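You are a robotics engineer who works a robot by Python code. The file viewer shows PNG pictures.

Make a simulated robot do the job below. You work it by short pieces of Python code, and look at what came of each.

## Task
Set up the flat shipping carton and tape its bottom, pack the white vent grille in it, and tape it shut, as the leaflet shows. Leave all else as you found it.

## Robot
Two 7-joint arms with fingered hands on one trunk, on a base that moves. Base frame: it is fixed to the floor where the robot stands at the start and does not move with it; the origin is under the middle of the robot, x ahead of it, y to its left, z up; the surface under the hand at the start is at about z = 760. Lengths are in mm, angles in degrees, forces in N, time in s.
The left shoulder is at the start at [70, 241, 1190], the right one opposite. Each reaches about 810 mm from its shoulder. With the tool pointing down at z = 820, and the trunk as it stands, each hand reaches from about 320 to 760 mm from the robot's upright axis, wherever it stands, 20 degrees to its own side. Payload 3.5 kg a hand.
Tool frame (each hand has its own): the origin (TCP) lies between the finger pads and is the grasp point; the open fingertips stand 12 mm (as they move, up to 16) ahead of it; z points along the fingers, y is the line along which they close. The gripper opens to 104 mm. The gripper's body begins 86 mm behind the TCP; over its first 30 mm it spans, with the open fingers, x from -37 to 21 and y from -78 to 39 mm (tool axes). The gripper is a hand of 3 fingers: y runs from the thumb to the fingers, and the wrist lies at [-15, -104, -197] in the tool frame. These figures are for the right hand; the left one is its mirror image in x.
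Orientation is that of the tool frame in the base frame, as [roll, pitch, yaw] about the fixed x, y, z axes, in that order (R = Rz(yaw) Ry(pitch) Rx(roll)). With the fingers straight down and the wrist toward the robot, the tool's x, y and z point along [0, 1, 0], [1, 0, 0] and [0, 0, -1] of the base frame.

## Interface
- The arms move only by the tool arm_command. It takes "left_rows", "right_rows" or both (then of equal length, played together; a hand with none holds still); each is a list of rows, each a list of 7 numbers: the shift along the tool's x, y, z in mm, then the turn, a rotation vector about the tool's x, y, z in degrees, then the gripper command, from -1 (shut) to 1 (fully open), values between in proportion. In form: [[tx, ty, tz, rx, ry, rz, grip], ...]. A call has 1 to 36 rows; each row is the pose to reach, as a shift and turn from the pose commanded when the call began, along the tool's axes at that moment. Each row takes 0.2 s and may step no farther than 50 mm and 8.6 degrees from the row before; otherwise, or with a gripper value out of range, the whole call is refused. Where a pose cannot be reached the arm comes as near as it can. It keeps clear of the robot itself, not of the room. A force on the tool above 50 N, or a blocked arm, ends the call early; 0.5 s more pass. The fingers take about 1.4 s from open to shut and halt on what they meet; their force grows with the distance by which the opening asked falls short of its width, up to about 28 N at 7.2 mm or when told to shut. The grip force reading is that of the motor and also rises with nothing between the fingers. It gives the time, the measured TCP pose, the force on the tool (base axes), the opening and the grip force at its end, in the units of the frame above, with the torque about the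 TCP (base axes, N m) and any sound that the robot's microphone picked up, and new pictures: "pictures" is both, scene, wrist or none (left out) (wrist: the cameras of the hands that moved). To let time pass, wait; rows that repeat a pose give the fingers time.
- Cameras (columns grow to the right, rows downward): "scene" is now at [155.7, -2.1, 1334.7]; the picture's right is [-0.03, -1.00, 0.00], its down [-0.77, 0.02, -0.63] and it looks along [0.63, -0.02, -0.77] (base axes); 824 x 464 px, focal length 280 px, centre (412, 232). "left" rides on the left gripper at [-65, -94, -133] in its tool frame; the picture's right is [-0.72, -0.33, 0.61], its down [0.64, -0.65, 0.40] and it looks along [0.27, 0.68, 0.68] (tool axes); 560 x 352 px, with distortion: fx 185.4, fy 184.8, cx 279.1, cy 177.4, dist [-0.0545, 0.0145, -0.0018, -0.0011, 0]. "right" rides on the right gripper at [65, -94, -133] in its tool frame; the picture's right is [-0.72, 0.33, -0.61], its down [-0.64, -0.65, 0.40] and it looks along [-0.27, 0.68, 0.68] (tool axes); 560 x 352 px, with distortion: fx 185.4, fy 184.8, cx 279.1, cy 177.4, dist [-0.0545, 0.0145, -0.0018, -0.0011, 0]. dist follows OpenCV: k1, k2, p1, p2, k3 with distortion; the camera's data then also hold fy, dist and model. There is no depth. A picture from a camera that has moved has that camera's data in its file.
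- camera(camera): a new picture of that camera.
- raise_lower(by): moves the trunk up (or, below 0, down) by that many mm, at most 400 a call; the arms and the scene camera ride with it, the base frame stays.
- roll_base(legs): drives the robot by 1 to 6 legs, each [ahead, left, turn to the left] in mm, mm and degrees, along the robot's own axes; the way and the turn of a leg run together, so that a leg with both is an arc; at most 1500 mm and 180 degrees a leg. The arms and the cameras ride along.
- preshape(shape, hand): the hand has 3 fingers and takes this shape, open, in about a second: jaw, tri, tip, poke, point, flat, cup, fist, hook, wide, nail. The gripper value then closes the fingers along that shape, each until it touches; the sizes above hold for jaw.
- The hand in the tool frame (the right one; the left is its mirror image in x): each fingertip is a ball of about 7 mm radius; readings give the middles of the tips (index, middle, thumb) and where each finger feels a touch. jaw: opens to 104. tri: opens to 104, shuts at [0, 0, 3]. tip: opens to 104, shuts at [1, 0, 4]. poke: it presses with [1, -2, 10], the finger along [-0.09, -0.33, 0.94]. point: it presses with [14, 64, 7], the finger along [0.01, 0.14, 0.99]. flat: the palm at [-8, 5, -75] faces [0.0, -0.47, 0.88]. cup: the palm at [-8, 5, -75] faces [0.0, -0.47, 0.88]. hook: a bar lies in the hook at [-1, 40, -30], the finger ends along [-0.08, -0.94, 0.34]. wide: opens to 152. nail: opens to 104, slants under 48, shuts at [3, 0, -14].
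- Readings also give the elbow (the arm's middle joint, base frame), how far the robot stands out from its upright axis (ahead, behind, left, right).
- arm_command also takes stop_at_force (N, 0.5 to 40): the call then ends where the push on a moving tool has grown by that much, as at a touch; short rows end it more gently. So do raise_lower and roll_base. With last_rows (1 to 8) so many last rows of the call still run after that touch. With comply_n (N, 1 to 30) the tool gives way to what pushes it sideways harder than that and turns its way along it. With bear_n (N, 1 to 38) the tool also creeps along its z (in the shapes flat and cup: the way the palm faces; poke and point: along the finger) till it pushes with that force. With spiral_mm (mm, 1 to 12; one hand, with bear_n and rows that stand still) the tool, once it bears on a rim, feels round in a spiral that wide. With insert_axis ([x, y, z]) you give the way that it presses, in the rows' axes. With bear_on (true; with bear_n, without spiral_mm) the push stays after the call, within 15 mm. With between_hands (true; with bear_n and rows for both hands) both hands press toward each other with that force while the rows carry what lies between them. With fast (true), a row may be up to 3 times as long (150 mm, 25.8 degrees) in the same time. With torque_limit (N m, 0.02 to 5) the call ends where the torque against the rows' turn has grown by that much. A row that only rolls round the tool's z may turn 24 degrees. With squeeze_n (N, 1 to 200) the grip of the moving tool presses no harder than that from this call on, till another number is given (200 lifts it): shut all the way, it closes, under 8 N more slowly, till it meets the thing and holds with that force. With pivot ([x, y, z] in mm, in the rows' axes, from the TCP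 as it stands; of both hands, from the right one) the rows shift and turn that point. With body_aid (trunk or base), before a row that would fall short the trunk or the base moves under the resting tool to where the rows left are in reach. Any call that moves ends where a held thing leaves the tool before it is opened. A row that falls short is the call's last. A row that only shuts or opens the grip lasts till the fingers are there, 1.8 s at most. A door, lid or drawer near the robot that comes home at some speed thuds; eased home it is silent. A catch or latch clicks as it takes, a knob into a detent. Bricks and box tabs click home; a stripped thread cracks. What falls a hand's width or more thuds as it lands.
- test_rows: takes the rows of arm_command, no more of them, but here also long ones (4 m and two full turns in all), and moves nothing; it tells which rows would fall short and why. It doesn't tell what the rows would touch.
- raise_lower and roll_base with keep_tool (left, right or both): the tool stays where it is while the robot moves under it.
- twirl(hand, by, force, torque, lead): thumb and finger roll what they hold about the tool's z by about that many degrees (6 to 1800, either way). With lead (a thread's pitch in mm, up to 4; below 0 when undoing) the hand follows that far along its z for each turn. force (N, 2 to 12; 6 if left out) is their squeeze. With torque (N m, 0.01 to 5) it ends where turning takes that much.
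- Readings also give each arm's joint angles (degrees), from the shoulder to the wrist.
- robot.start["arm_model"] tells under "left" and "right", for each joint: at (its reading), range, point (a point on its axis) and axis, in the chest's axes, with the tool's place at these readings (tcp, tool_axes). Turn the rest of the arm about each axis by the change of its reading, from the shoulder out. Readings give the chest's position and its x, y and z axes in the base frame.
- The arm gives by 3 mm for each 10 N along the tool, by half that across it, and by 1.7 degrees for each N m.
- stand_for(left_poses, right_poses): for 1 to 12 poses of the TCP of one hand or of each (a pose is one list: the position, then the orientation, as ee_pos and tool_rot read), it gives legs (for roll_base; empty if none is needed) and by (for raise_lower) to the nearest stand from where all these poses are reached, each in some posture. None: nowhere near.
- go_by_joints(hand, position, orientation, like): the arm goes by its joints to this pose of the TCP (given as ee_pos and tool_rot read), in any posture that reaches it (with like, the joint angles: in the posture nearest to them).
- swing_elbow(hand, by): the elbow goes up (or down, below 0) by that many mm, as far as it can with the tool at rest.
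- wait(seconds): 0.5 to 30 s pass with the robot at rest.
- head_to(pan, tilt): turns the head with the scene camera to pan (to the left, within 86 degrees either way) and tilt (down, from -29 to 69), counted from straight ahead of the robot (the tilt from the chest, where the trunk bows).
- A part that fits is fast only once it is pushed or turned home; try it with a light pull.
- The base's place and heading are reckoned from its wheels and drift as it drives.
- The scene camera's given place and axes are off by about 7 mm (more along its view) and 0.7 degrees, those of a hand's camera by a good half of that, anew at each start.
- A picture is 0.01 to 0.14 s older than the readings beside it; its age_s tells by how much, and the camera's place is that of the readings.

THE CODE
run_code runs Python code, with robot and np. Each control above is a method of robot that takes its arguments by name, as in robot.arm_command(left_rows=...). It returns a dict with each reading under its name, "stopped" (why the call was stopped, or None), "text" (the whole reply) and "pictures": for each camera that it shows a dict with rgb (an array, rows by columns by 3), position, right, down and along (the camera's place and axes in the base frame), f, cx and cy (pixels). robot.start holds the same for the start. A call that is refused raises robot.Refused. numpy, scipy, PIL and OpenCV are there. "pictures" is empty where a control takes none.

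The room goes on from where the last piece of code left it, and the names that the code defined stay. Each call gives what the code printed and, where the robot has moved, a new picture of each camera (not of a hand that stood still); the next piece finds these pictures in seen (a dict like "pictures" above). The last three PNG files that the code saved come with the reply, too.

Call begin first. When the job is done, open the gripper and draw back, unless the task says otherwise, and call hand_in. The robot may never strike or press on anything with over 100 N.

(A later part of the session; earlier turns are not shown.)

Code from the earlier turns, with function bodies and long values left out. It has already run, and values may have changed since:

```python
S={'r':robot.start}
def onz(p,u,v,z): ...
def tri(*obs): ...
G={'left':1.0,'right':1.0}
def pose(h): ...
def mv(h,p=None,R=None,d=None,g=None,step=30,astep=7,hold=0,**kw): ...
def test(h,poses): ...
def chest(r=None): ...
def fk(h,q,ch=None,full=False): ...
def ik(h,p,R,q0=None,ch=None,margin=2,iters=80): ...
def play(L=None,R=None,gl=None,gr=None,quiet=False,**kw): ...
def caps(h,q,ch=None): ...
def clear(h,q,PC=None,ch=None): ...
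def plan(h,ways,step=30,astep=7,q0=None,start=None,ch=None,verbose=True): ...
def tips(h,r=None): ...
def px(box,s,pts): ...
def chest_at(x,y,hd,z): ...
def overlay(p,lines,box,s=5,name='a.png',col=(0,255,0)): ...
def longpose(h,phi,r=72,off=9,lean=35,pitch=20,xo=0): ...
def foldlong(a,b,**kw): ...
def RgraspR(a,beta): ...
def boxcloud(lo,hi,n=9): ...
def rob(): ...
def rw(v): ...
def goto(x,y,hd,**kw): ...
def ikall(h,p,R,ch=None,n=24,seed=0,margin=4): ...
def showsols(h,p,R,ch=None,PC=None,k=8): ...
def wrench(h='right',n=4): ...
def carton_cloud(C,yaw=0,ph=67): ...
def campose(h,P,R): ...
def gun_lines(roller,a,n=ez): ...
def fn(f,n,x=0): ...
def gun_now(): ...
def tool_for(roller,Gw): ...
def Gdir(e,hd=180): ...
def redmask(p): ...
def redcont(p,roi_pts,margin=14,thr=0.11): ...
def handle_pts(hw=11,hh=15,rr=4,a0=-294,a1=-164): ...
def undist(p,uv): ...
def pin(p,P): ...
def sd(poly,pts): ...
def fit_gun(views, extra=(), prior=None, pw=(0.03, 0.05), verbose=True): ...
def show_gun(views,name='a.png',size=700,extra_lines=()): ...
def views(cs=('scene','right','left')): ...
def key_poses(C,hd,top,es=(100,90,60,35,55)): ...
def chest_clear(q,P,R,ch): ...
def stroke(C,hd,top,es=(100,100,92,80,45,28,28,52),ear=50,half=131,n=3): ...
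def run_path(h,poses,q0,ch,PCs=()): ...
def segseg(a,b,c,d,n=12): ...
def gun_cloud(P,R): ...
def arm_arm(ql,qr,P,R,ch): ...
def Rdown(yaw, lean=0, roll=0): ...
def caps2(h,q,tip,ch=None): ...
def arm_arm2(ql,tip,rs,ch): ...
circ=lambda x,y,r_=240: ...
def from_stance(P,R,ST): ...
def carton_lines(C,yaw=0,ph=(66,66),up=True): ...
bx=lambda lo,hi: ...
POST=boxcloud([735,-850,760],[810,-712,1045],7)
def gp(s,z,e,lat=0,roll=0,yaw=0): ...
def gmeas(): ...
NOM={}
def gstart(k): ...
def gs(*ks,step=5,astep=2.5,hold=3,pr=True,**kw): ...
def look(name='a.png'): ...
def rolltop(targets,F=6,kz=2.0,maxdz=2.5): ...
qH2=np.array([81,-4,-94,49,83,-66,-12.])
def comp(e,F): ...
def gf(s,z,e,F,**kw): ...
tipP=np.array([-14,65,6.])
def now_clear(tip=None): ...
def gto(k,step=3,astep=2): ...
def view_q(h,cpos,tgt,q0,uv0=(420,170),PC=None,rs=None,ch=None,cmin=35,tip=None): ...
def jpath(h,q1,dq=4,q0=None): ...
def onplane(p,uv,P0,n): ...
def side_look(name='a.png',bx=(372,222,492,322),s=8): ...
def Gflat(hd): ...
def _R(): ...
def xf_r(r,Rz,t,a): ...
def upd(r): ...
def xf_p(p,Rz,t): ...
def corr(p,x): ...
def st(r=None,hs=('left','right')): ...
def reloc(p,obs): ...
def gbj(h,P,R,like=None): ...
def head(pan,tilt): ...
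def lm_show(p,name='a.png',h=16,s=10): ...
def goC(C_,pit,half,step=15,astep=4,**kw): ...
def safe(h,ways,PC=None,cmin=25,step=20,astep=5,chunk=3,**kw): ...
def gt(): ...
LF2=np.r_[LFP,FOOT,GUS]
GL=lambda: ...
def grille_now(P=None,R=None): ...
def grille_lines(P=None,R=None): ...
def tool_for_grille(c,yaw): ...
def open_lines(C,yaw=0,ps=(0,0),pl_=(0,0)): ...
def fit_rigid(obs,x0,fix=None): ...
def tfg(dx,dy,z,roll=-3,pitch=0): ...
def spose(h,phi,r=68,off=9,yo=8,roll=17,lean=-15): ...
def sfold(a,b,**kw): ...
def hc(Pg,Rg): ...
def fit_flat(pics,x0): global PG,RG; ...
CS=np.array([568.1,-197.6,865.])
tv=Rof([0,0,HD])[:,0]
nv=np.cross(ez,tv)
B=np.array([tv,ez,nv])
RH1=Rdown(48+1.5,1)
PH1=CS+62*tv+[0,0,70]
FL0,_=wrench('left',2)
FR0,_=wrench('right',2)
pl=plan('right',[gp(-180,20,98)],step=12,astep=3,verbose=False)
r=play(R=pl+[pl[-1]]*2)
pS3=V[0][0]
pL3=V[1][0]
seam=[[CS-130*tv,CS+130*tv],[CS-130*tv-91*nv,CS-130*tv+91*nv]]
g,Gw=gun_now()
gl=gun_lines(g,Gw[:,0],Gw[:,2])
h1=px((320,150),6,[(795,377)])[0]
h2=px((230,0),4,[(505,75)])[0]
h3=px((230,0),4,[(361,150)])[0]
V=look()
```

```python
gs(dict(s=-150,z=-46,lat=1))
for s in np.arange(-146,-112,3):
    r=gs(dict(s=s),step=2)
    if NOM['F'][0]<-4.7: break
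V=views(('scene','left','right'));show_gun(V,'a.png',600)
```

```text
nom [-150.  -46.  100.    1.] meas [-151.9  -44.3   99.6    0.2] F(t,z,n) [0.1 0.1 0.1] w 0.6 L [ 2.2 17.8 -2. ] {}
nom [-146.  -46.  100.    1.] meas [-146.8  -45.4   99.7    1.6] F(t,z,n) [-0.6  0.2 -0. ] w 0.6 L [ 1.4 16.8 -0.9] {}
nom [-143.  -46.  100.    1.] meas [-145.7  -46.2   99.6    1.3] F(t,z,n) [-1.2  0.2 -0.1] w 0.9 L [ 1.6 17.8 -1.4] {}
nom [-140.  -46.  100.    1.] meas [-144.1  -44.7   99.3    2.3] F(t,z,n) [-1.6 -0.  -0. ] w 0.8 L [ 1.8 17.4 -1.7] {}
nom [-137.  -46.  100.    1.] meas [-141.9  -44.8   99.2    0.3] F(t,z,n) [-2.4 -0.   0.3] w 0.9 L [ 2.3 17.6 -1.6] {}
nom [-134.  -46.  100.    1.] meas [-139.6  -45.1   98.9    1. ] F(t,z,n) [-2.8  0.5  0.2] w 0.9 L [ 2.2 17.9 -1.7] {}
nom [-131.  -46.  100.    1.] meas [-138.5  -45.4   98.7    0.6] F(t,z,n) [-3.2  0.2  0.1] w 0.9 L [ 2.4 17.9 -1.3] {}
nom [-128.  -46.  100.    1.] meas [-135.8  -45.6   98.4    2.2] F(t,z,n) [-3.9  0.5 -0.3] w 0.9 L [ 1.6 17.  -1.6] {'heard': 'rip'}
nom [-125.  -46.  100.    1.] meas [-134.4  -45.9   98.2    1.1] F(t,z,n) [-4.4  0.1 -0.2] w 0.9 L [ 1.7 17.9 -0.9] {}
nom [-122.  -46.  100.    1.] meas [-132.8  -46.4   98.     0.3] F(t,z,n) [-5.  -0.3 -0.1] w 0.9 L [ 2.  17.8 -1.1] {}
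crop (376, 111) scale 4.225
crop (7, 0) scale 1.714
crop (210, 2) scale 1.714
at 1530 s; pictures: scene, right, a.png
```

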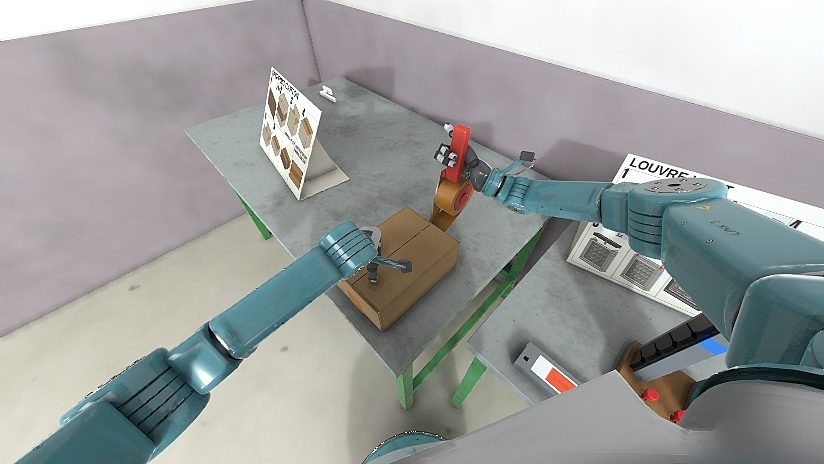

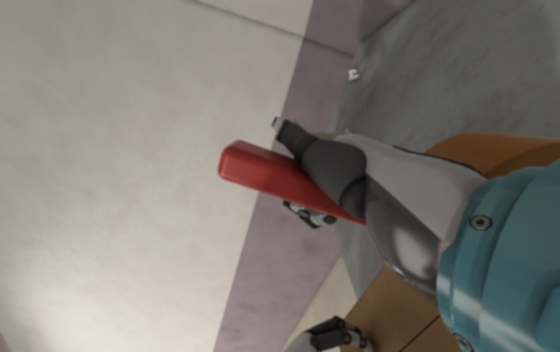

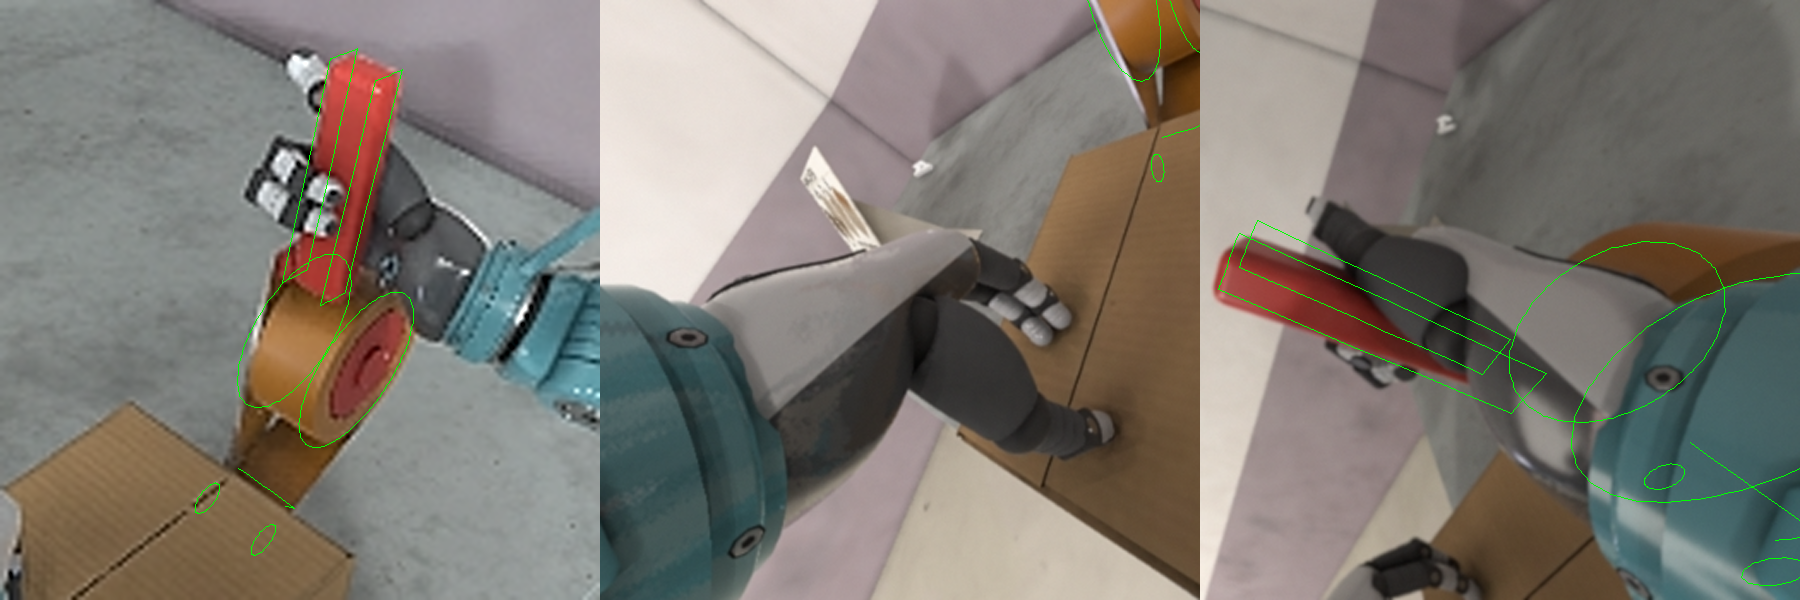

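```python
for z in (-38,-30,-22,-14,-7):
    r=gs(dict(z=z),step=3)
for s,z in ((-123,-1),(-124,3),(-124,7),(-124,10),(-124,12)):
    r=gs(dict(s=s,z=z),step=2)
V=look()
```

```text
nom [-122.  -38.  100.    1.] meas [-131.7  -38.4   98.     1.6] F(t,z,n) [-5.3 -0.4 -0.3] w 0.9 L [ 2.4 17.6 -1.2] {'heard': 'rip'}
nom [-122.  -30.  100.    1.] meas [-132.8  -30.    98.     2.6] F(t,z,n) [-5.1 -0.9  0. ] w 0.9 L [ 2.9 17.8 -1.3] {}
nom [-122.  -22.  100.    1.] meas [-131.3  -23.9   98.     1.3] F(t,z,n) [-5.3 -0.4  0. ] w 0.9 L [ 2.3 17.7 -1.3] {}
nom [-122.  -14.  100.    1.] meas [-133.6  -16.3   98.     0.7] F(t,z,n) [-5.4 -0.2  0.1] w 0.9 L [ 2.4 17.7 -1.4] {'heard': 'rip'}
nom [-122.   -7.  100.    1.] meas [-133.7   -9.    98.1    1.1] F(t,z,n) [-4.7 -0.6 -0.2] w 0.9 L [ 2.6 17.4 -0.9] {}
nom [-123.   -1.  100.    1.] meas [-131.5    0.3   98.4    0.3] F(t,z,n) [-4.1  1.8 -0.2] w 0.9 L [ 1.8 17.6 -1.2] {'heard': 'rip'}
nom [-124.    3.  100.    1.] meas [-129.4    3.8   99.     0.7] F(t,z,n) [-3.1  1.4 -0. ] w 0.9 L [ 1.4 17.1 -1.1] {}
nom [-124.    7.  100.    1.] meas [-123.2    6.4  100.2    1.7] F(t,z,n) [-0.1  0.7 -0.3] w 0.8 L [ 2.6 17.4 -1.6] {}
nom [-124.   10.  100.    1.] meas [-122.4   10.1  100.2    1.7] F(t,z,n) [0.3 0.1 0.1] w 0.8 L [ 2.3 17.1 -0.4] {}
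nom [-124.   12.  100.    1.] meas [-123.4   12.8  100.2    2.1] F(t,z,n) [0.1 0.1 0.1] w 0.8 L [ 1.4 17.8 -1. ] {}
crop (380, 180) scale 8.0
crop (238, 0) scale 4.444444444444445
at 1544 s; pictures: scene, right, a.png
```

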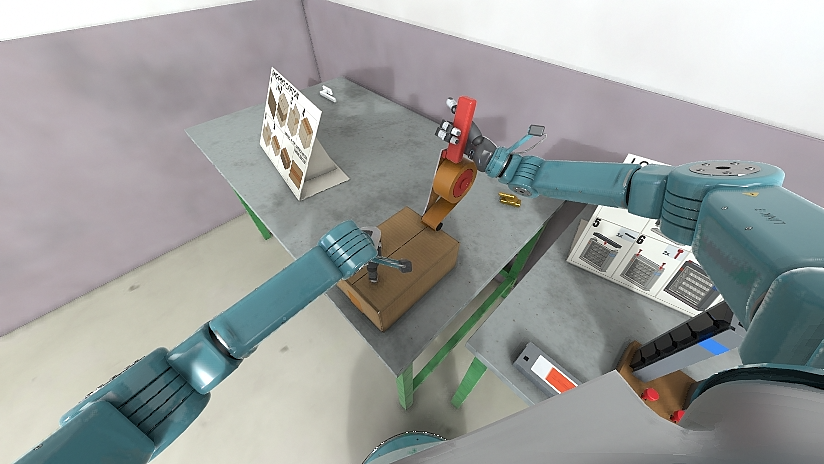

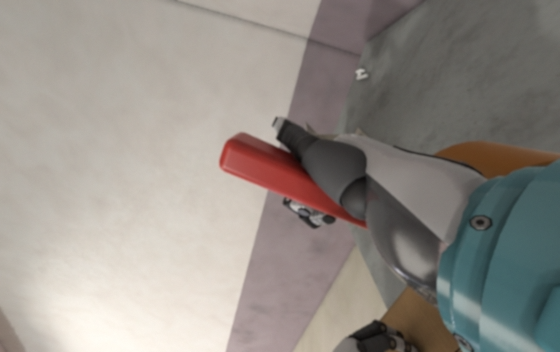

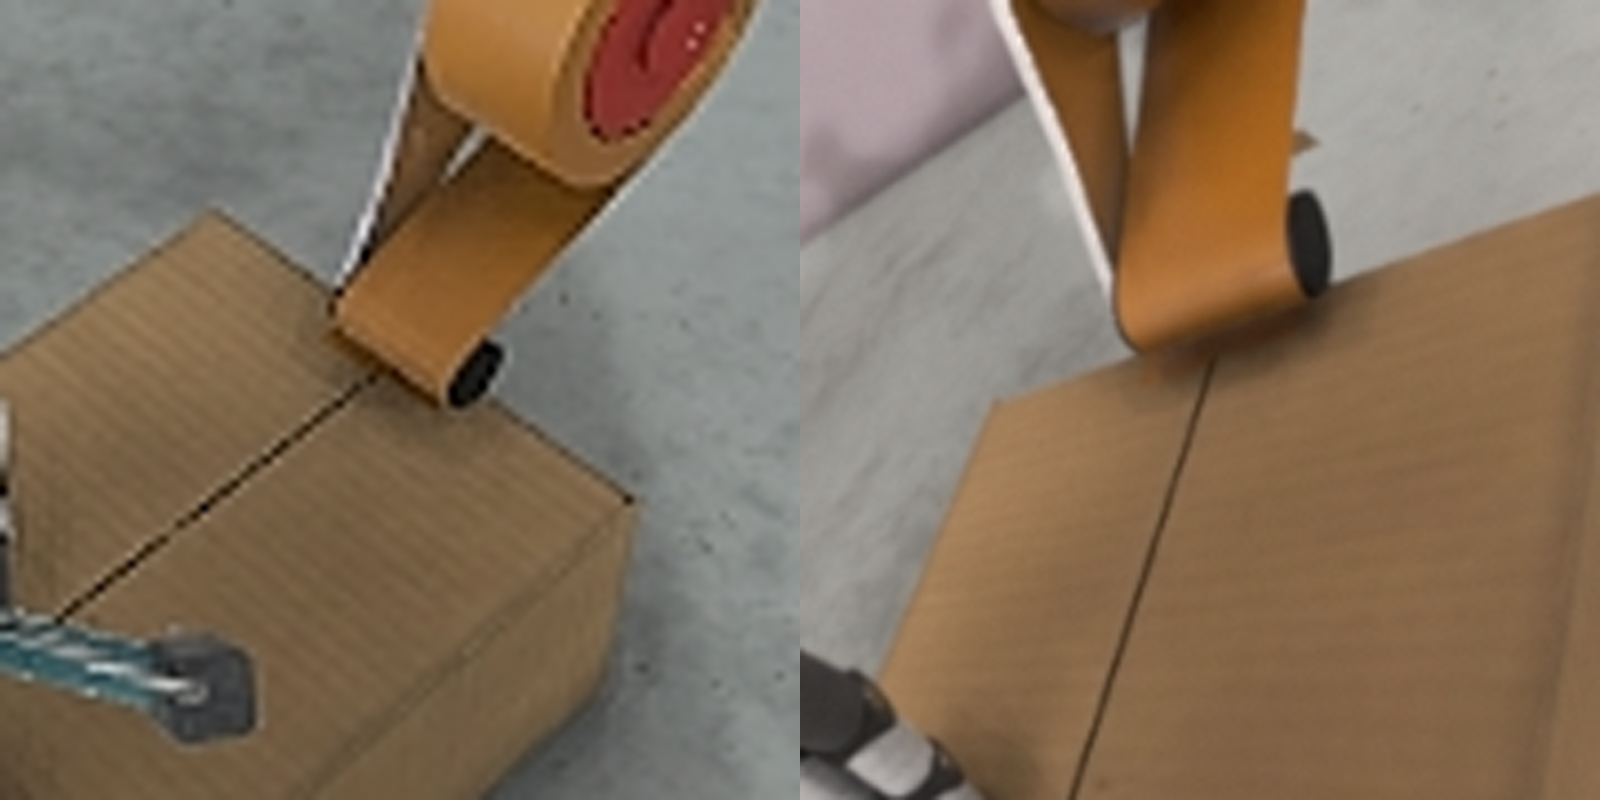

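```python
gs(dict(s=-122,z=8,e=98),step=2)
for k in range(6):
    if NOM['F'][1]>5: break
    gs(dict(z=NOM['k'][1]-1.5),step=1.5)
rolltop([(-114,97),(-104,96),(-92,94),(-78,92)],F=6.5)
V=look()
```

```text
nom [-122.    8.   98.    1.] meas [-121.1    9.5   98.3   -0. ] F(t,z,n) [0.4 0.  0.2] w 0.8 L [ 1.2 16.7 -0.8] {}
nom [-122.     6.5   98.     1. ] meas [-120.1    7.4   98.3   -0.5] F(t,z,n) [ 0.1  0.7 -0. ] w 0.6 L [ 1.1 17.1 -1.2] {}
nom [-122.    5.   98.    1.] meas [-121.6    6.5   98.2   -0.9] F(t,z,n) [-0.2  2.8 -0. ] w 0.6 L [ 1.5 17.4 -2. ] {}
nom [-122.     3.5   98.     1. ] meas [-121.4    5.5   98.1   -0.2] F(t,z,n) [0.  5.5 0.1] w 0.6 L [ 0.7 16.6 -1.3] {}
nom [-114.    3.   97.    1.] meas [-114.6    5.3   97.    -0.1] F(t,z,n) [-0.6  6.2  0.1] w 0.5 L [ 1.1 16.9 -1.4] {}
nom [-104.     2.9   96.     1. ] meas [-103.6    5.8   96.    -0.7] F(t,z,n) [-0.4  7.4  0. ] w 0.5 L [ 0.7 16.5 -1.9] {'heard': 'rip'}
nom [-92.    3.3  94.    1. ] meas [-92.2   6.5  93.9   1.7] F(t,z,n) [-0.7  6.6 -0.4] w 0.5 L [ 0.2 16.9 -2. ] {'heard': 'rip'}
nom [-78.    3.4  92.    1. ] meas [-81.    6.8  91.5   1.8] F(t,z,n) [-0.8  8.2  0.3] w 0.5 L [-0.4 16.1 -2. ] {}
crop (368, 191) scale 8.0
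crop (231, 23) scale 4.444444444444445
at 1554 s; pictures: scene, right, a.png
```

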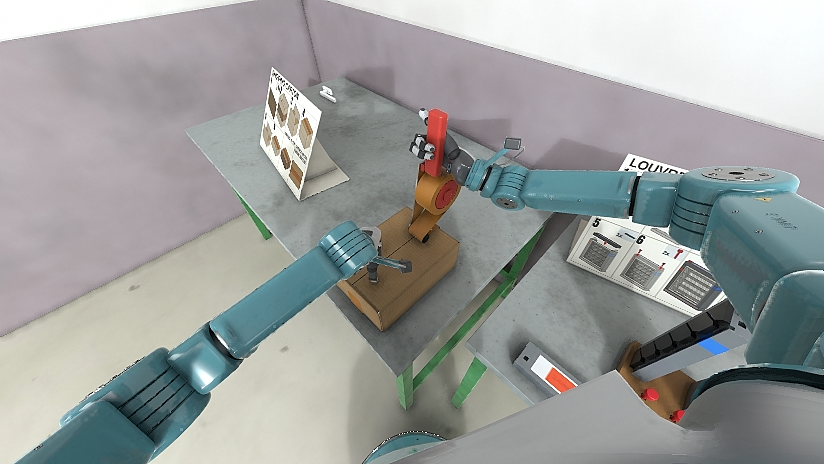

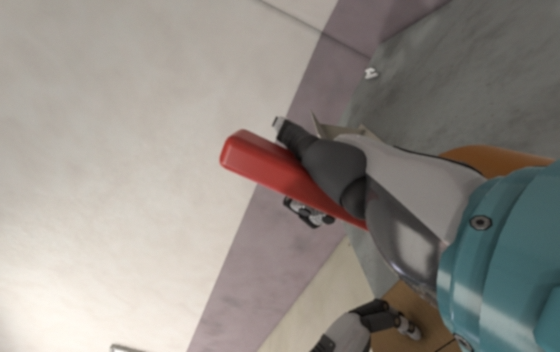

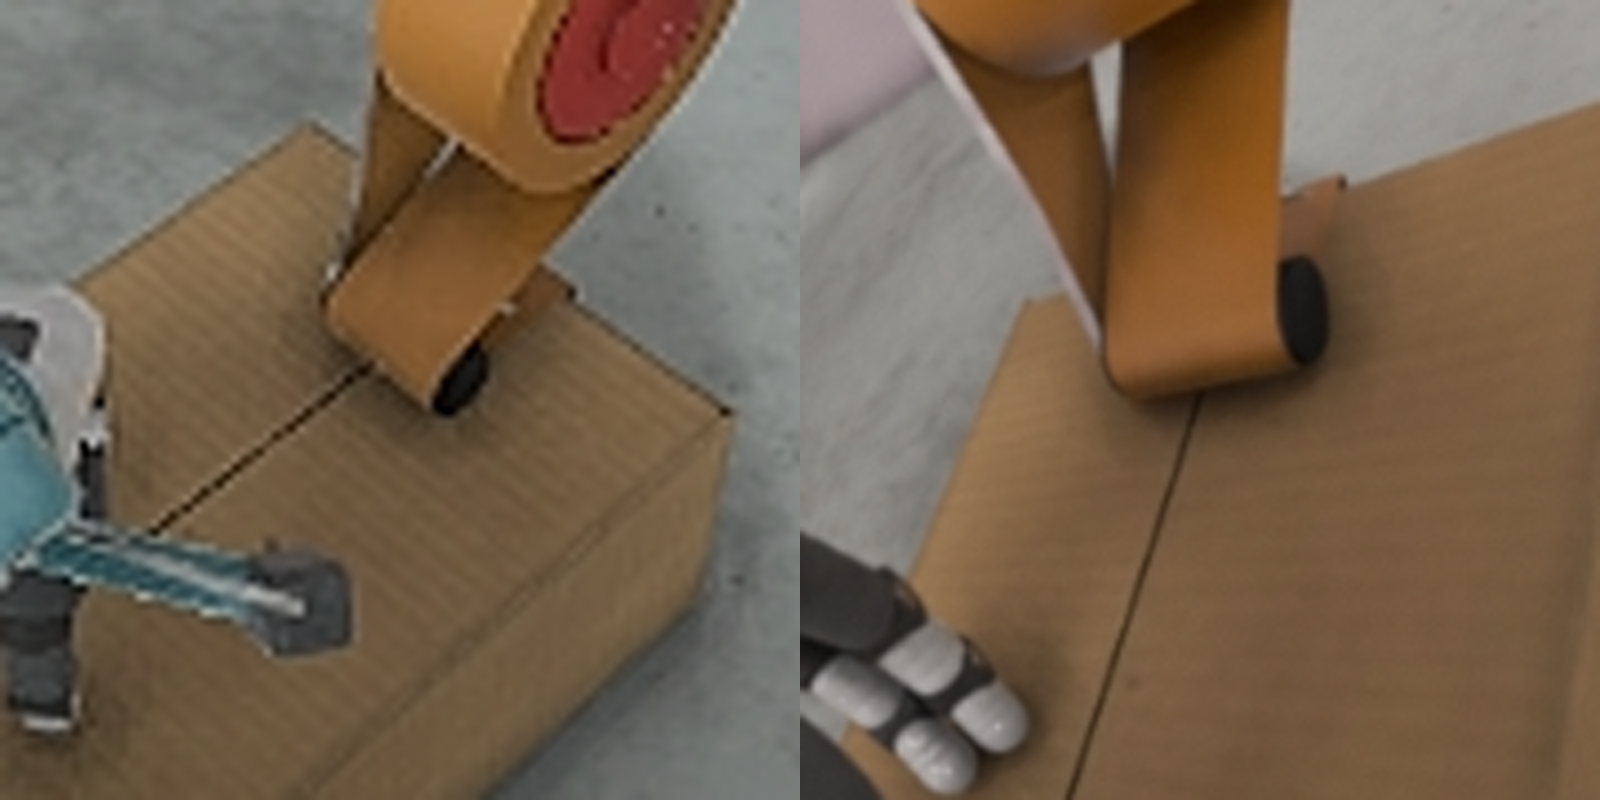

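```python
pl_=V[1][0];ps_=V[0][0]
for nm,uv in (('tape edge far',(1342,182)),('tape edge',(1330,250)),('seam',(1198,398)),('seam2',(1070,795))):
    u,v=px((231,23),400/90,[(uv[0]-800,uv[1])])[0];print(nm,(B@(onz(pl_,u,v,866)-CS)).round(1))
for nm,uv in (('tape edge far',(575,292)),('tape edge',(500,343)),('seam',(365,370)),('seam2',(160,527))):
    u,v=px((368,191),8,[uv])[0];print(nm,(B@(onz(ps_,u,v,866)-CS)).round(1))
print(S['r']['right_joint angles'],now_clear([0,35,4]))
```

```text
tape edge far [-129.6   -1.    24.9]
tape edge [-104.9   -1.    26.9]
seam [-63.8  -1.    0.5]
seam2 [45.3 -1.   0.7]
tape edge far [-133.5   -1.    25.7]
tape edge [-100.7   -1.    23.2]
seam [-62.8  -1.    0.9]
seam2 [22.3 -1.   0.4]
[68.2, 52.9, -90.4, 84.8, 49.0, 36.8, 132.6] (105, 'fing-gun', 0)
at 1554 s; pictures: none, as the robot has not moved
```

```python
rolltop([(-62,91),(-46,90),(-30,90),(-15,90)],F=7)
V=look();print(S['r']['right_joint angles'],now_clear([0,35,4]),S['r']['right_elbow'],clear('right',S['r']['right_joint angles'],POST))
```

```text
nom [-62.   4.  91.   1.] meas [-65.3   7.1  90.2   1.3] F(t,z,n) [-0.9  8.6 -0. ] w 0.5 L [-0.  16.2 -1.7] {'heard': 'rip'}
nom [-46.    4.8  90.    1. ] meas [-48.5   6.2  90.    0.1] F(t,z,n) [-0.1  4.9 -0. ] w 0.5 L [ 0.3 17.3 -1.5] {'heard': 'rip'}
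nom [-30.    3.7  90.    1. ] meas [-29.9   6.   89.9   1.9] F(t,z,n) [-0.3  6.2 -0. ] w 0.5 L [ 0.5 16.7 -1.8] {}
nom [-15.    3.3  90.    1. ] meas [-17.    5.6  89.6   0.3] F(t,z,n) [-0.7  7.4 -0.2] w 0.5 L [ 0.6 17.3 -1.5] {'heard': 'rip'}
crop (349, 205) scale 8.0
crop (215, 71) scale 4.444444444444445
[60.2, 50.7, -81.2, 96.3, 57.8, 25.6, 114.6] (42, 'fing-gun', 0) [758.0, -604.5, 1138.8] (84, 'upper')
at 1561 s; pictures: scene, right, a.png
```

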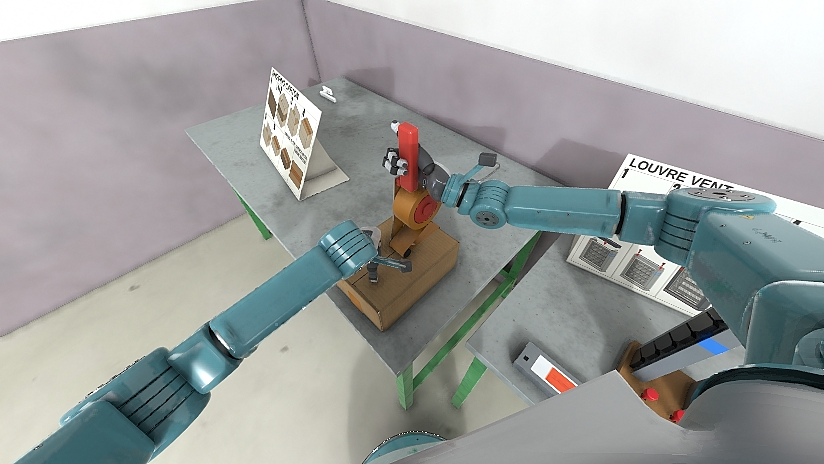

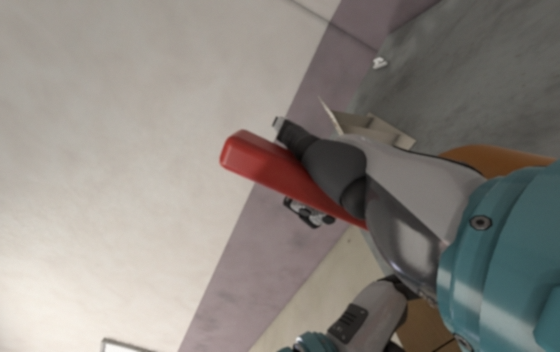

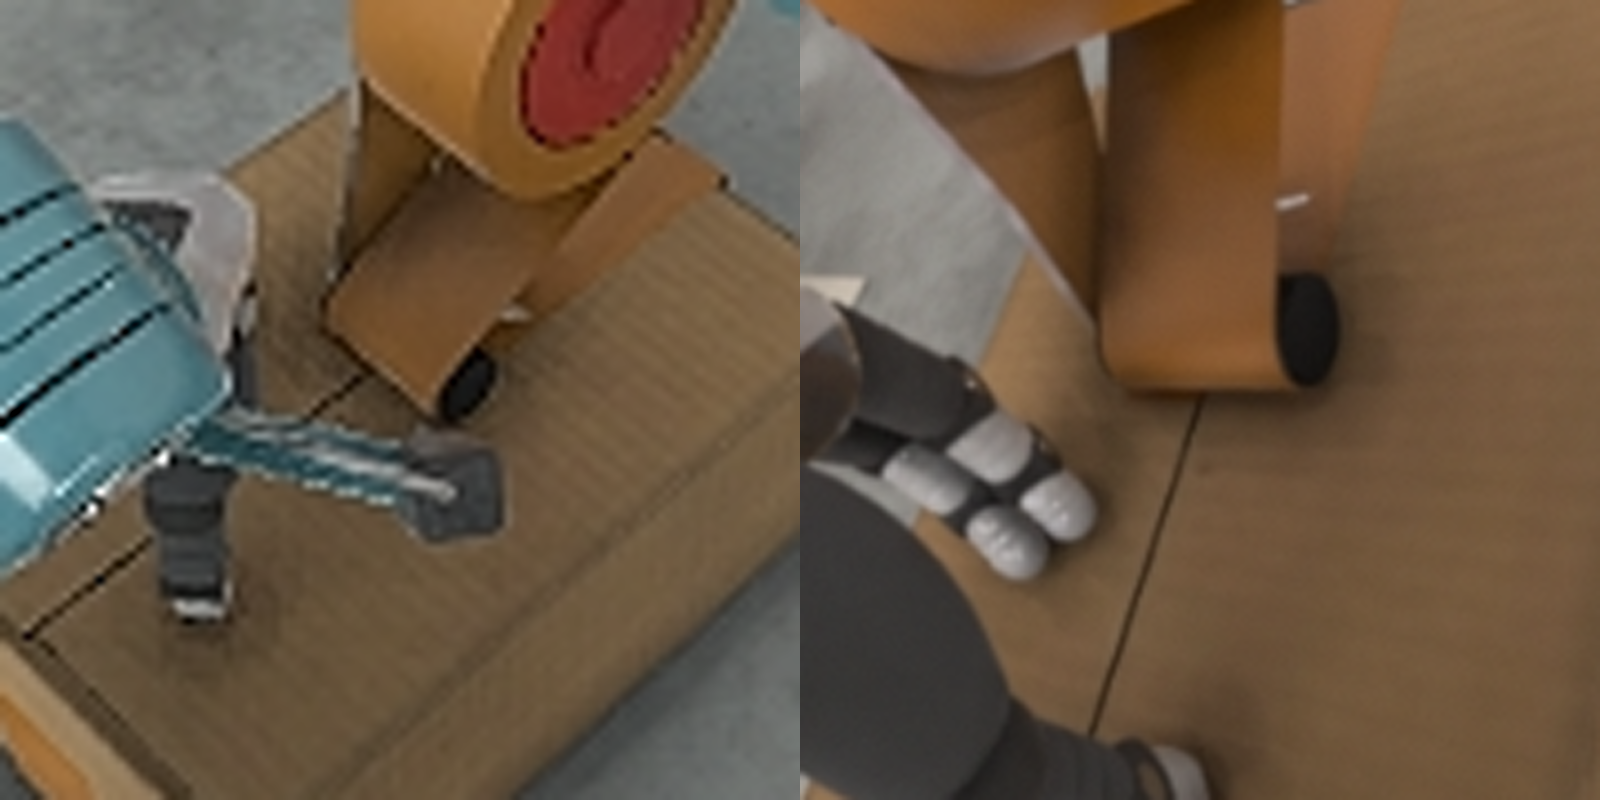

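```python
r=mv('left',d=[0,0,8],step=2,hold=2,quiet=True);gs({})
r=mv('left',d=[-15,0,40],step=8,hold=2,quiet=True);gs({})
V=look()
r=mv('left',d=[-130,130,60],step=25,g=-0.6,quiet=True);gs({})
o=S['r']['robot x, y, heading']
keys=[(5,5,89),(40,5,87),(75,5,84),(84,5,68),(92,5,52),(108,3,30),(123,3,24),(143,-8,24),(143,-30,24),(140,-60,24),(140,-58,40),(135,-56,54)]
pth=[gp(*k) for k in keys];print(test('right',pth))
for zc in (1235,1258,1290):
    ch=chest_at(*o,zc);Q=run_path('right',pth,S['r']['right_joint angles'],ch,(POST,));print(zc,None if Q is None else (Q[1:],Q[0][[2,4,6,9,11]].round().tolist()))
```

```text
OFF left [-0.6 -0.8 -7.3] 0.5
L [506.1, -198.4, 877.0] [179.3, 0.1, 139.69] F [0.32, 1.4, 3.57] T [-0.14, 0.06, -0.01] w 57.0 gf 0.1 q [49, 4, -68, 86, 12, -76, 54] touch [None, None, [-4.1, -40.5, 12.1]]
nom [-15.    3.3  90.    1. ] meas [-17.8   5.6  89.5   0.5] F(t,z,n) [-0.6  8.2  0.1] w 0.5 L [-0.4  3.9 -1. ] {}
nom [-15.    3.3  90.    1. ] meas [-17.7   7.1  89.5   0.5] F(t,z,n) [-0.7  8.5  0. ] w 0.5 L [-0.3 -0.   0.3] {}
crop (349, 204) scale 8.0
crop (236, 75) scale 4.444444444444445
nom [-15.    3.3  90.    1. ] meas [-17.9   7.   89.5  -0.1] F(t,z,n) [-0.7  8.5  0.1] w 0.5 L [-0.2  0.1  0.1] {}
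every row is in reach
right fingertips at the last pose, as now bent (base frame): [[317.0, -246.0, 1008.0], [328.0, -246.0, 994.0], [329.0, -189.0, 1058.0]]
1235 ((np.float64(12.750841256507545), np.float64(44.74255899884858), [45]), [[25.0, 24.0, -34.0, 113.0, 61.0, -18.0, 75.0], [20.0, 5.0, -43.0, 116.0, 19.0, -39.0, 69.0], [14.0, -8.0, -55.0, 103.0, -12.0, -42.0, 61.0], [11.0, -9.0, -55.0, 90.0, -19.0, -29.0, 64.0], [16.0, 4.0, -49.0, 107.0, 12.0, -26.0, 74.0]])
1258 ((np.float64(10.703246297219538), np.float64(49.02001096273963), [57]), [[25.0, 26.0, -39.0, 109.0, 71.0, -11.0, 66.0], [17.0, 4.0, -41.0, 113.0, 22.0, -35.0, 64.0], [10.0, -9.0, -51.0, 98.0, -10.0, -37.0, 54.0], [7.0, -12.0, -50.0, 85.0, -16.0, -23.0, 57.0], [14.0, 3.0, -48.0, 102.0, 16.0, -22.0, 68.0]])
1290 ((np.float64(7.315283286228492), np.float64(53.69500195188536), [62]), [[37.0, 35.0, -61.0, 103.0, 73.0, 8.0, 74.0], [13.0, 3.0, -39.0, 107.0, 29.0, -30.0, 53.0], [5.0, -13.0, -46.0, 92.0, -5.0, -29.0, 43.0], [4.0, -15.0, -44.0, 77.0, -9.0, -15.0, 44.0], [13.0, 3.0, -47.0, 95.0, 24.0, -16.0, 59.0]])
at 1569 s; pictures: scene, left, a.png
```

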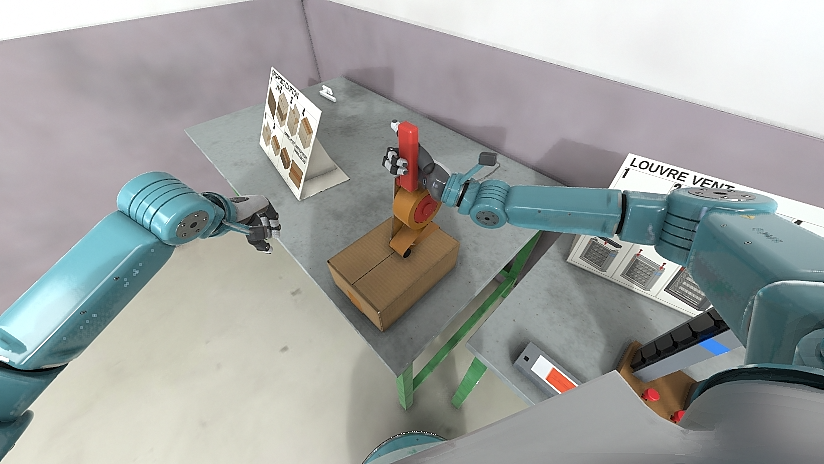

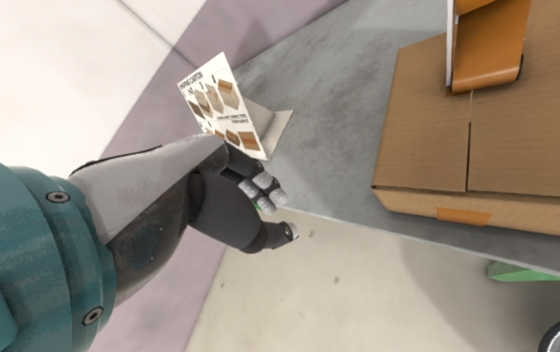

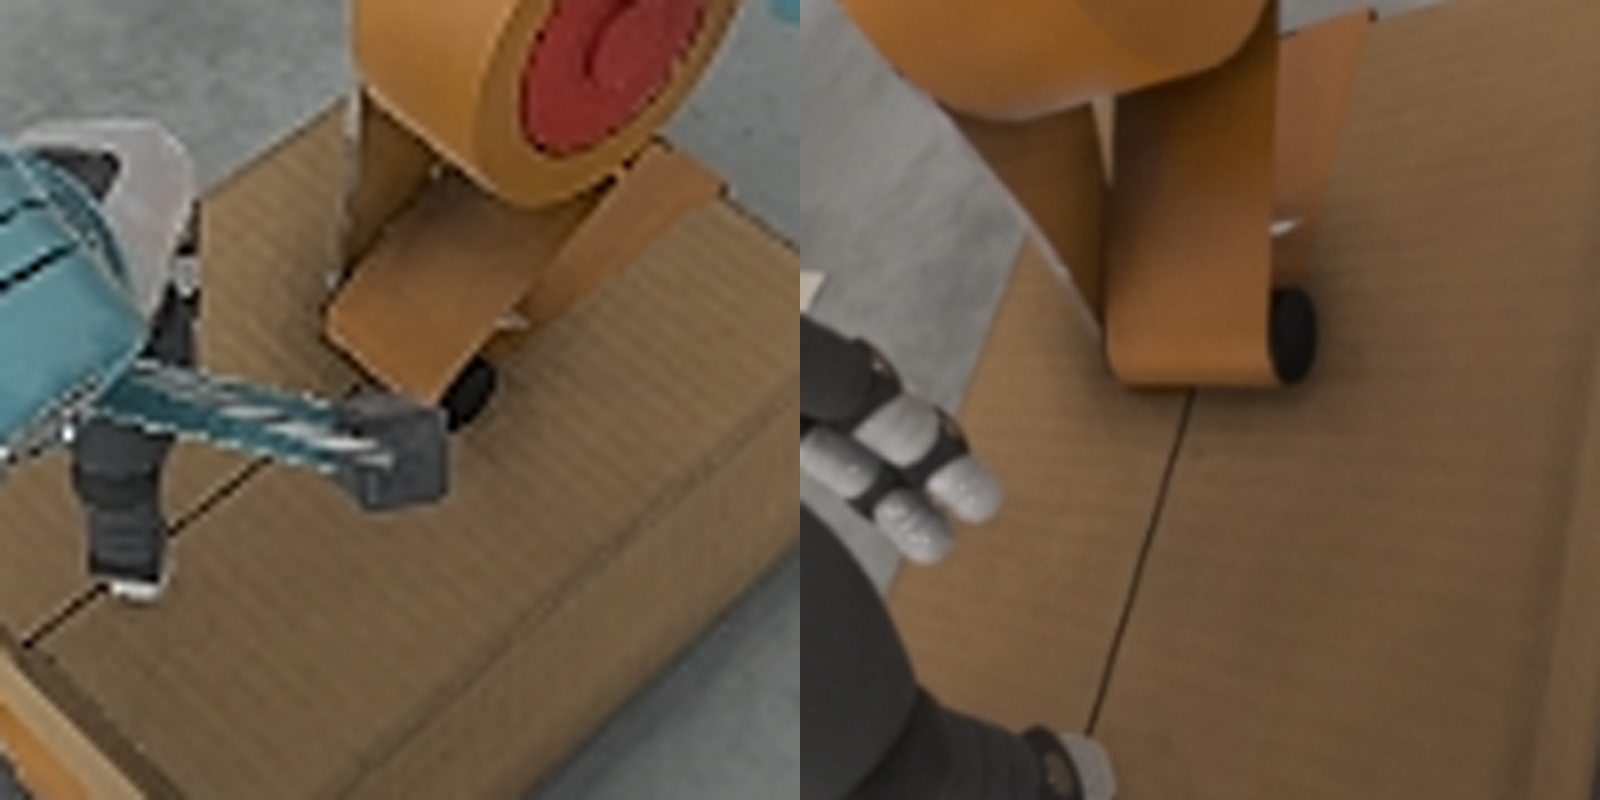

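```python
ch=chest();Q=run_path('right',pth,S['r']['right_joint angles'],ch)[0]
rs=[(k,caps('right',Q[k],ch),gun_cloud(*pth[k])) for k in range(5,12)]
rng=np.random.default_rng(1);out=[]
for it in range(260):
    xs=rng.uniform(560,640);ys=rng.uniform(-10,40);yaw=rng.uniform(-20,30);lean=rng.uniform(-25,0);roll=rng.uniform(-10,15)
    R=Rdown(yaw,lean,roll);P=np.array([xs,-197+ys,868.])-R@tipP
    q,e=ik('left',P,R,[80,rng.uniform(-10,30),rng.uniform(-110,-80),50,80,-60,-10],ch,margin=6,iters=30)
    if e>1: continue
    out.append((arm_arm2(q,tipP,rs,ch),np.round([xs,ys,yaw,lean,roll]),q.round(),fk('left',q,ch,True)[2][3].round()))
out.sort(key=lambda a:-a[0][0])
for a_ in out[:8]: print(a_)
RH2=Rdown(-2,-20,3)
for xs in (590,604):
    P=np.array([xs,-187,868.])-RH2@tipP;s=ikall('left',P,RH2)
    for q,el,m in s[::4]: print(xs,q.round(),el.round(),round(m),arm_arm2(q,tipP,rs,ch))
```

```text
((51, 'fore-wr', 5), array([596.,   2.,  21., -22.,   2.]), array([  84.,  -11., -102.,   50.,   80.,  -62.,   20.]), array([ 247., -248., 1194.]))
((50, 'thumb-gun', 11), array([581.,  -0.,  -2., -25.,   1.]), array([ 82., -13., -97.,  39.,  87., -65., -15.]), array([ 253., -256., 1187.]))
((49, 'fore-cam', 11), array([599.,  24.,  20., -24.,  -0.]), array([ 82., -16., -99.,  32.,  87., -63.,   4.]), array([ 266., -268., 1188.]))
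((47, 'fore-cam', 11), array([597.,  18.,   8., -24.,   9.]), array([  83.,  -15., -100.,   41.,   77.,  -64.,    3.]), array([ 264., -265., 1190.]))
((47, 'fore-wr', 5), array([584.,  -1.,   3., -24.,  -5.]), array([ 80., -14., -91.,  31.,  89., -67., -17.]), array([ 259., -264., 1180.]))
((45, 'wr-gun', 5), array([589.,  18.,  26., -25.,  -6.]), array([ 80., -11., -93.,  39.,  84., -65.,  12.]), array([ 246., -251., 1180.]))
((45, 'fore-cam', 11), array([569.,  18.,  27., -25.,  12.]), array([ 82., -11., -99.,  55.,  66., -73.,  32.]), array([ 245., -248., 1187.]))
((44, 'fore-wr', 5), array([611.,  18.,  23., -20.,  -7.]), array([ 80., -12., -95.,  36.,  88., -59.,   7.]), array([ 252., -257., 1178.]))
590 [ 59. -19. -36.  44.  24. -81. -29.] [ 255. -301. 1110.] 4 (-28, 'fore-cam', 5)
590 [ 59. -19. -36.  44.  24. -81. -29.] [ 255. -301. 1110.] 4 (-28, 'fore-cam', 5)
590 [ 67. -12. -61.  44.  49. -74. -20.] [ 240. -269. 1132.] 11 (10, 'fore-cam', 5)
590 [ 73. -10. -76.  44.  63. -69. -16.] [ 237. -256. 1151.] 13 (27, 'fore-gun', 11)
590 [  84.  -10. -103.   44.   91.  -57.  -13.] [ 242. -244. 1193.] 13 (41, 'cam-gun', 5)
590 [  98.  -18. -142.   44.  140.  -41.  -23.] [ 270. -262. 1247.] 5 (41, 'cam-gun', 5)
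604 [ 66. -19. -48.  35.  37. -74. -26.] [ 264. -291. 1137.] 4 (0, 'fore-cam', 5)
604 [ 66. -19. -48.  35.  38. -74. -26.] [ 264. -291. 1138.] 4 (1, 'fore-cam', 5)
604 [ 69. -17. -61.  35.  50. -71. -23.] [ 260. -281. 1146.] 6 (13, 'fore-cam', 5)
604 [ 74. -15. -75.  34.  64. -67. -20.] [ 258. -272. 1160.] 8 (29, 'fore-cam', 5)
604 [  82.  -15. -101.   35.   92.  -58.  -18.] [ 261. -263. 1189.] 8 (50, 'cam-gun', 5)
604 [  91.  -19. -132.   35.  127.  -48.  -22.] [ 275. -269. 1220.] 4 (50, 'cam-gun', 5)
at 1569 s; pictures: none, as the robot has not moved
```

```python
q=qH2.copy();q[1]=22;q[0]+=6;PK,RK=fk('left',q);print(PK.round(),(PK+RK@tipP).round(),clear('left',q,LF2))
r=mv('left',PK+[0,0,15],RK,step=20,astep=5,quiet=True)
r=upd(robot.preshape(shape='point',hand='left'));G['left']=1
r=upd(robot.swing_elbow(hand='left',by=float(1225-r['left_elbow'][2])));print(r['left_elbow'],r['left_joint angles'],r['left_fingertips'],r['stopped'],clear('left',r['left_joint angles'],LF2))
gs({})
c=arm_arm2(S['r']['left_joint angles'],tipP,[(k,caps('right',Q[k]),gun_cloud(*pth[k])) for k in range(7)],chest());print(c)
if c[0]>30:
    rolltop([(2,89),(20,88),(38,87),(56,86),(72,84)],F=6.5)
    print(S['r']['right_joint angles'],S['r']['right_elbow'],clear('right',S['r']['right_joint angles'],POST));V=look()
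```

```text
[296.  39. 941.] [351.  54. 907.] (268, 'fing')
[92.9, -171.6, 1224.8] [88.9, 22.2, -93.8, 49.4, 83.4, -67.7, -12.2] [[-13.3, 62.2, -0.5], [9.5, -7.7, -57.9], [-17.5, 30.9, -26.7]] None (273, 'fing')
nom [-15.    3.3  90.    1. ] meas [-17.9   6.9  89.5  -0.3] F(t,z,n) [-0.7  8.2  0.4] w 0.5 L [ 0.1 -0.2 -0.1] {}
(112, 'cam-gun', 4)
nom [ 2.   4.1 89.   1. ] meas [ 1.2  6.6 88.8  2. ] F(t,z,n) [-0.2  7.1  0.1] w 0.5 L [ 0.3  0.2 -0.2] {'heard': 'rip'}
nom [20.   4.4 88.   1. ] meas [19.8  7.1 87.7  1. ] F(t,z,n) [-0.7  7.  -0.2] w 0.5 L [-0.1  0.4  0. ] {'heard': 'rip'}
nom [38.   4.7 87.   1. ] meas [37.3  6.5 87.1  1.3] F(t,z,n) [-0.1  6.  -0.1] w 0.5 L [ 0.1 -0.2  0.1] {'heard': 'rip'}
nom [56.   4.4 86.   1. ] meas [53.6  6.9 85.5  1. ] F(t,z,n) [-0.3  8.  -0. ] w 0.5 L [ 0.2  0.1 -0.1] {}
nom [72.   5.2 84.   1. ] meas [72.2  6.6 84.   2.1] F(t,z,n) [-0.2  3.7  0.1] w 0.4 L [ 0.3  0.  -0.1] {'heard': 'rip'}
[28.1, 29.3, -41.7, 108.8, 70.1, -8.5, 70.3] [658.3, -613.2, 1014.3] (66, 'upper')
crop (321, 227) scale 8.0
crop (380, 0) scale 4.444444444444445
at 1584 s; pictures: scene, right, left, a.png
```

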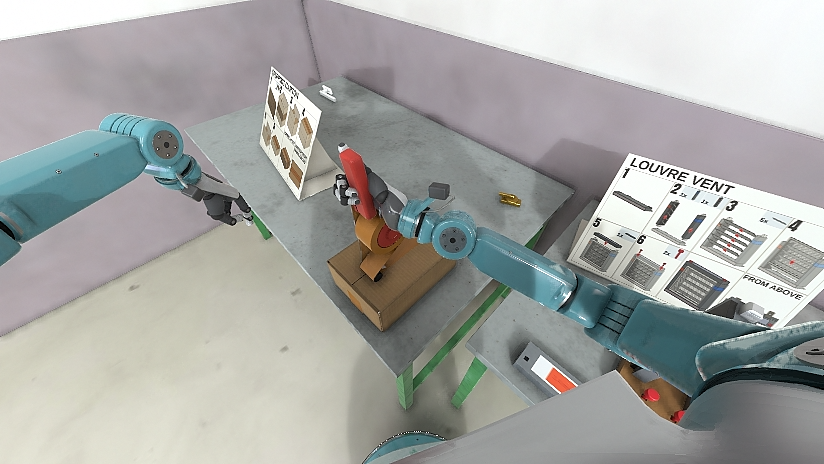

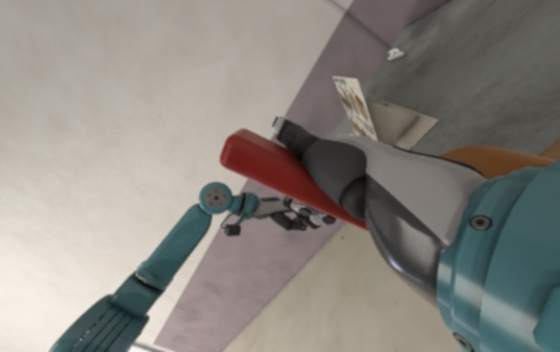

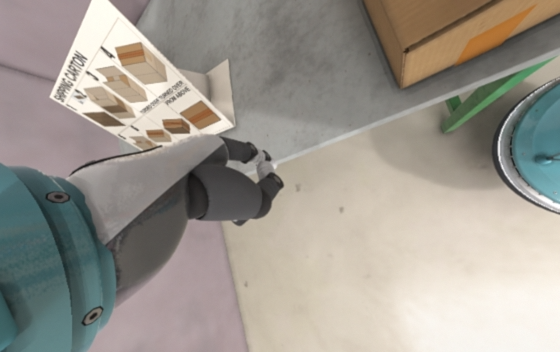

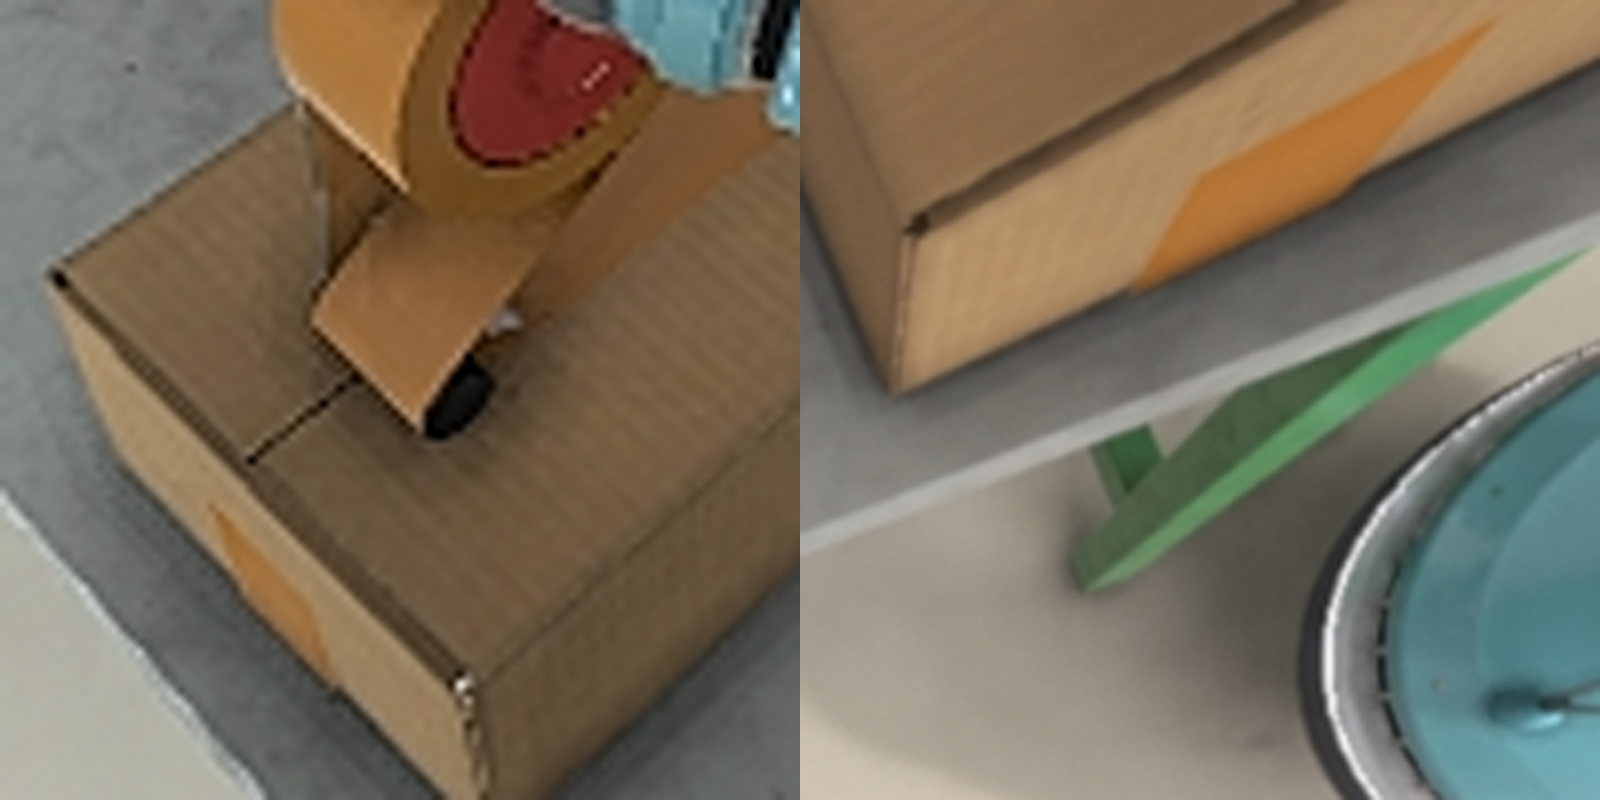

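```python
gs(dict(z=4.3))
OFF=np.array([0.,0.]);OFF[1]=NOM['k'][1]-(12-comp(84,(-0.4,NOM['F'][1]))[1]);print(OFF)
for s,e in ((78,76),(82,68),(86,60),(90,52),(94,45),(100,38),(106,30)):
    Fz=5.5 if e>44 else 4.8
    r=gf(s,12,e,(-0.5,Fz),step=4,astep=2);OFF[1]+=0.7*comp(e,(0,NOM['F'][1]-Fz))[1]
    if NOM['F'][1]>14 or r['stopped']: break
print(OFF,S['r']['right_joint angles'],now_clear())
V=views(('scene','left','right'));Pg,Rg=fit_gun(V);P,R=pose('right');print('actual',(B@(P+R@Pg-CS)).round(1));print((B@R@Rg).round(2));V=look()
```

```text
nom [72.   4.3 84.   1. ] meas [71.3  6.4 83.8  2.1] F(t,z,n) [-0.   5.9  0.2] w 0.4 L [-0.  -0.1  0.1] {}
[ 0.   -4.94]
nom [85.2  3.1 76.   1. ] meas [80.   7.3 74.7  1.1] F(t,z,n) [-0.2  9.7 -0.2] w 0.4 L [-0.1  0.2  0. ] {}
nom [91.4  3.  68.   1. ] meas [87.8  8.  67.3  0.7] F(t,z,n) [-0.1  5.4 -0. ] w 0.4 L [ 0.1 -0.4  0.1] {'heard': 'rip'}
nom [97.1  0.4 60.   1. ] meas [92.3  7.3 58.6  0.9] F(t,z,n) [ 0.5  8.  -0.4] w 0.4 L [-0.2 -0.3 -0. ] {}
nom [102.   -0.1  52.    1. ] meas [98.6  5.8 50.7  1.4] F(t,z,n) [-0.   5.6 -0. ] w 0.4 L [ 0.1 -0.2  0.3] {}
nom [106.   -2.6  45.    1. ] meas [102.    3.9  43.6  -0.4] F(t,z,n) [0.9 7.4 0.2] w 0.4 L [-0.3  0.2 -0. ] {}
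nom [110.1  -0.1  38.    1. ] meas [107.5   3.3  37.1  -1.3] F(t,z,n) [0.5 5.8 0.1] w 0.4 L [-0.  -0.1 -0. ] {}
nom [114.9  -0.4  30.    1. ] meas [112.1   2.2  29.3  -1.8] F(t,z,n) [ 0.8  5.8 -0.2] w 0.4 L [ 0.1  0.  -0.3] {'heard': 'rip'}
[0.   6.83] [17.0, -2.3, -54.4, 101.8, -6.8, -37.1, 66.5] (116, 'cam-palm', 0)
gun shift(a,u,n) [-3.6  3.5  7.4] rot [-4.1 -1.3  3.3] roller moved (gun axes) [-2.4 16.3 14.1] npts [198, 0, 245]
actual [106.3  17.6  12.4]
[[-0.9  -0.44 -0.01]
 [-0.44  0.9   0.07]
 [ 0.02 -0.07  1.  ]]
crop (306, 238) scale 8.0
crop (380, 0) scale 4.444444444444445
at 1595 s; pictures: scene, right, a.png
```

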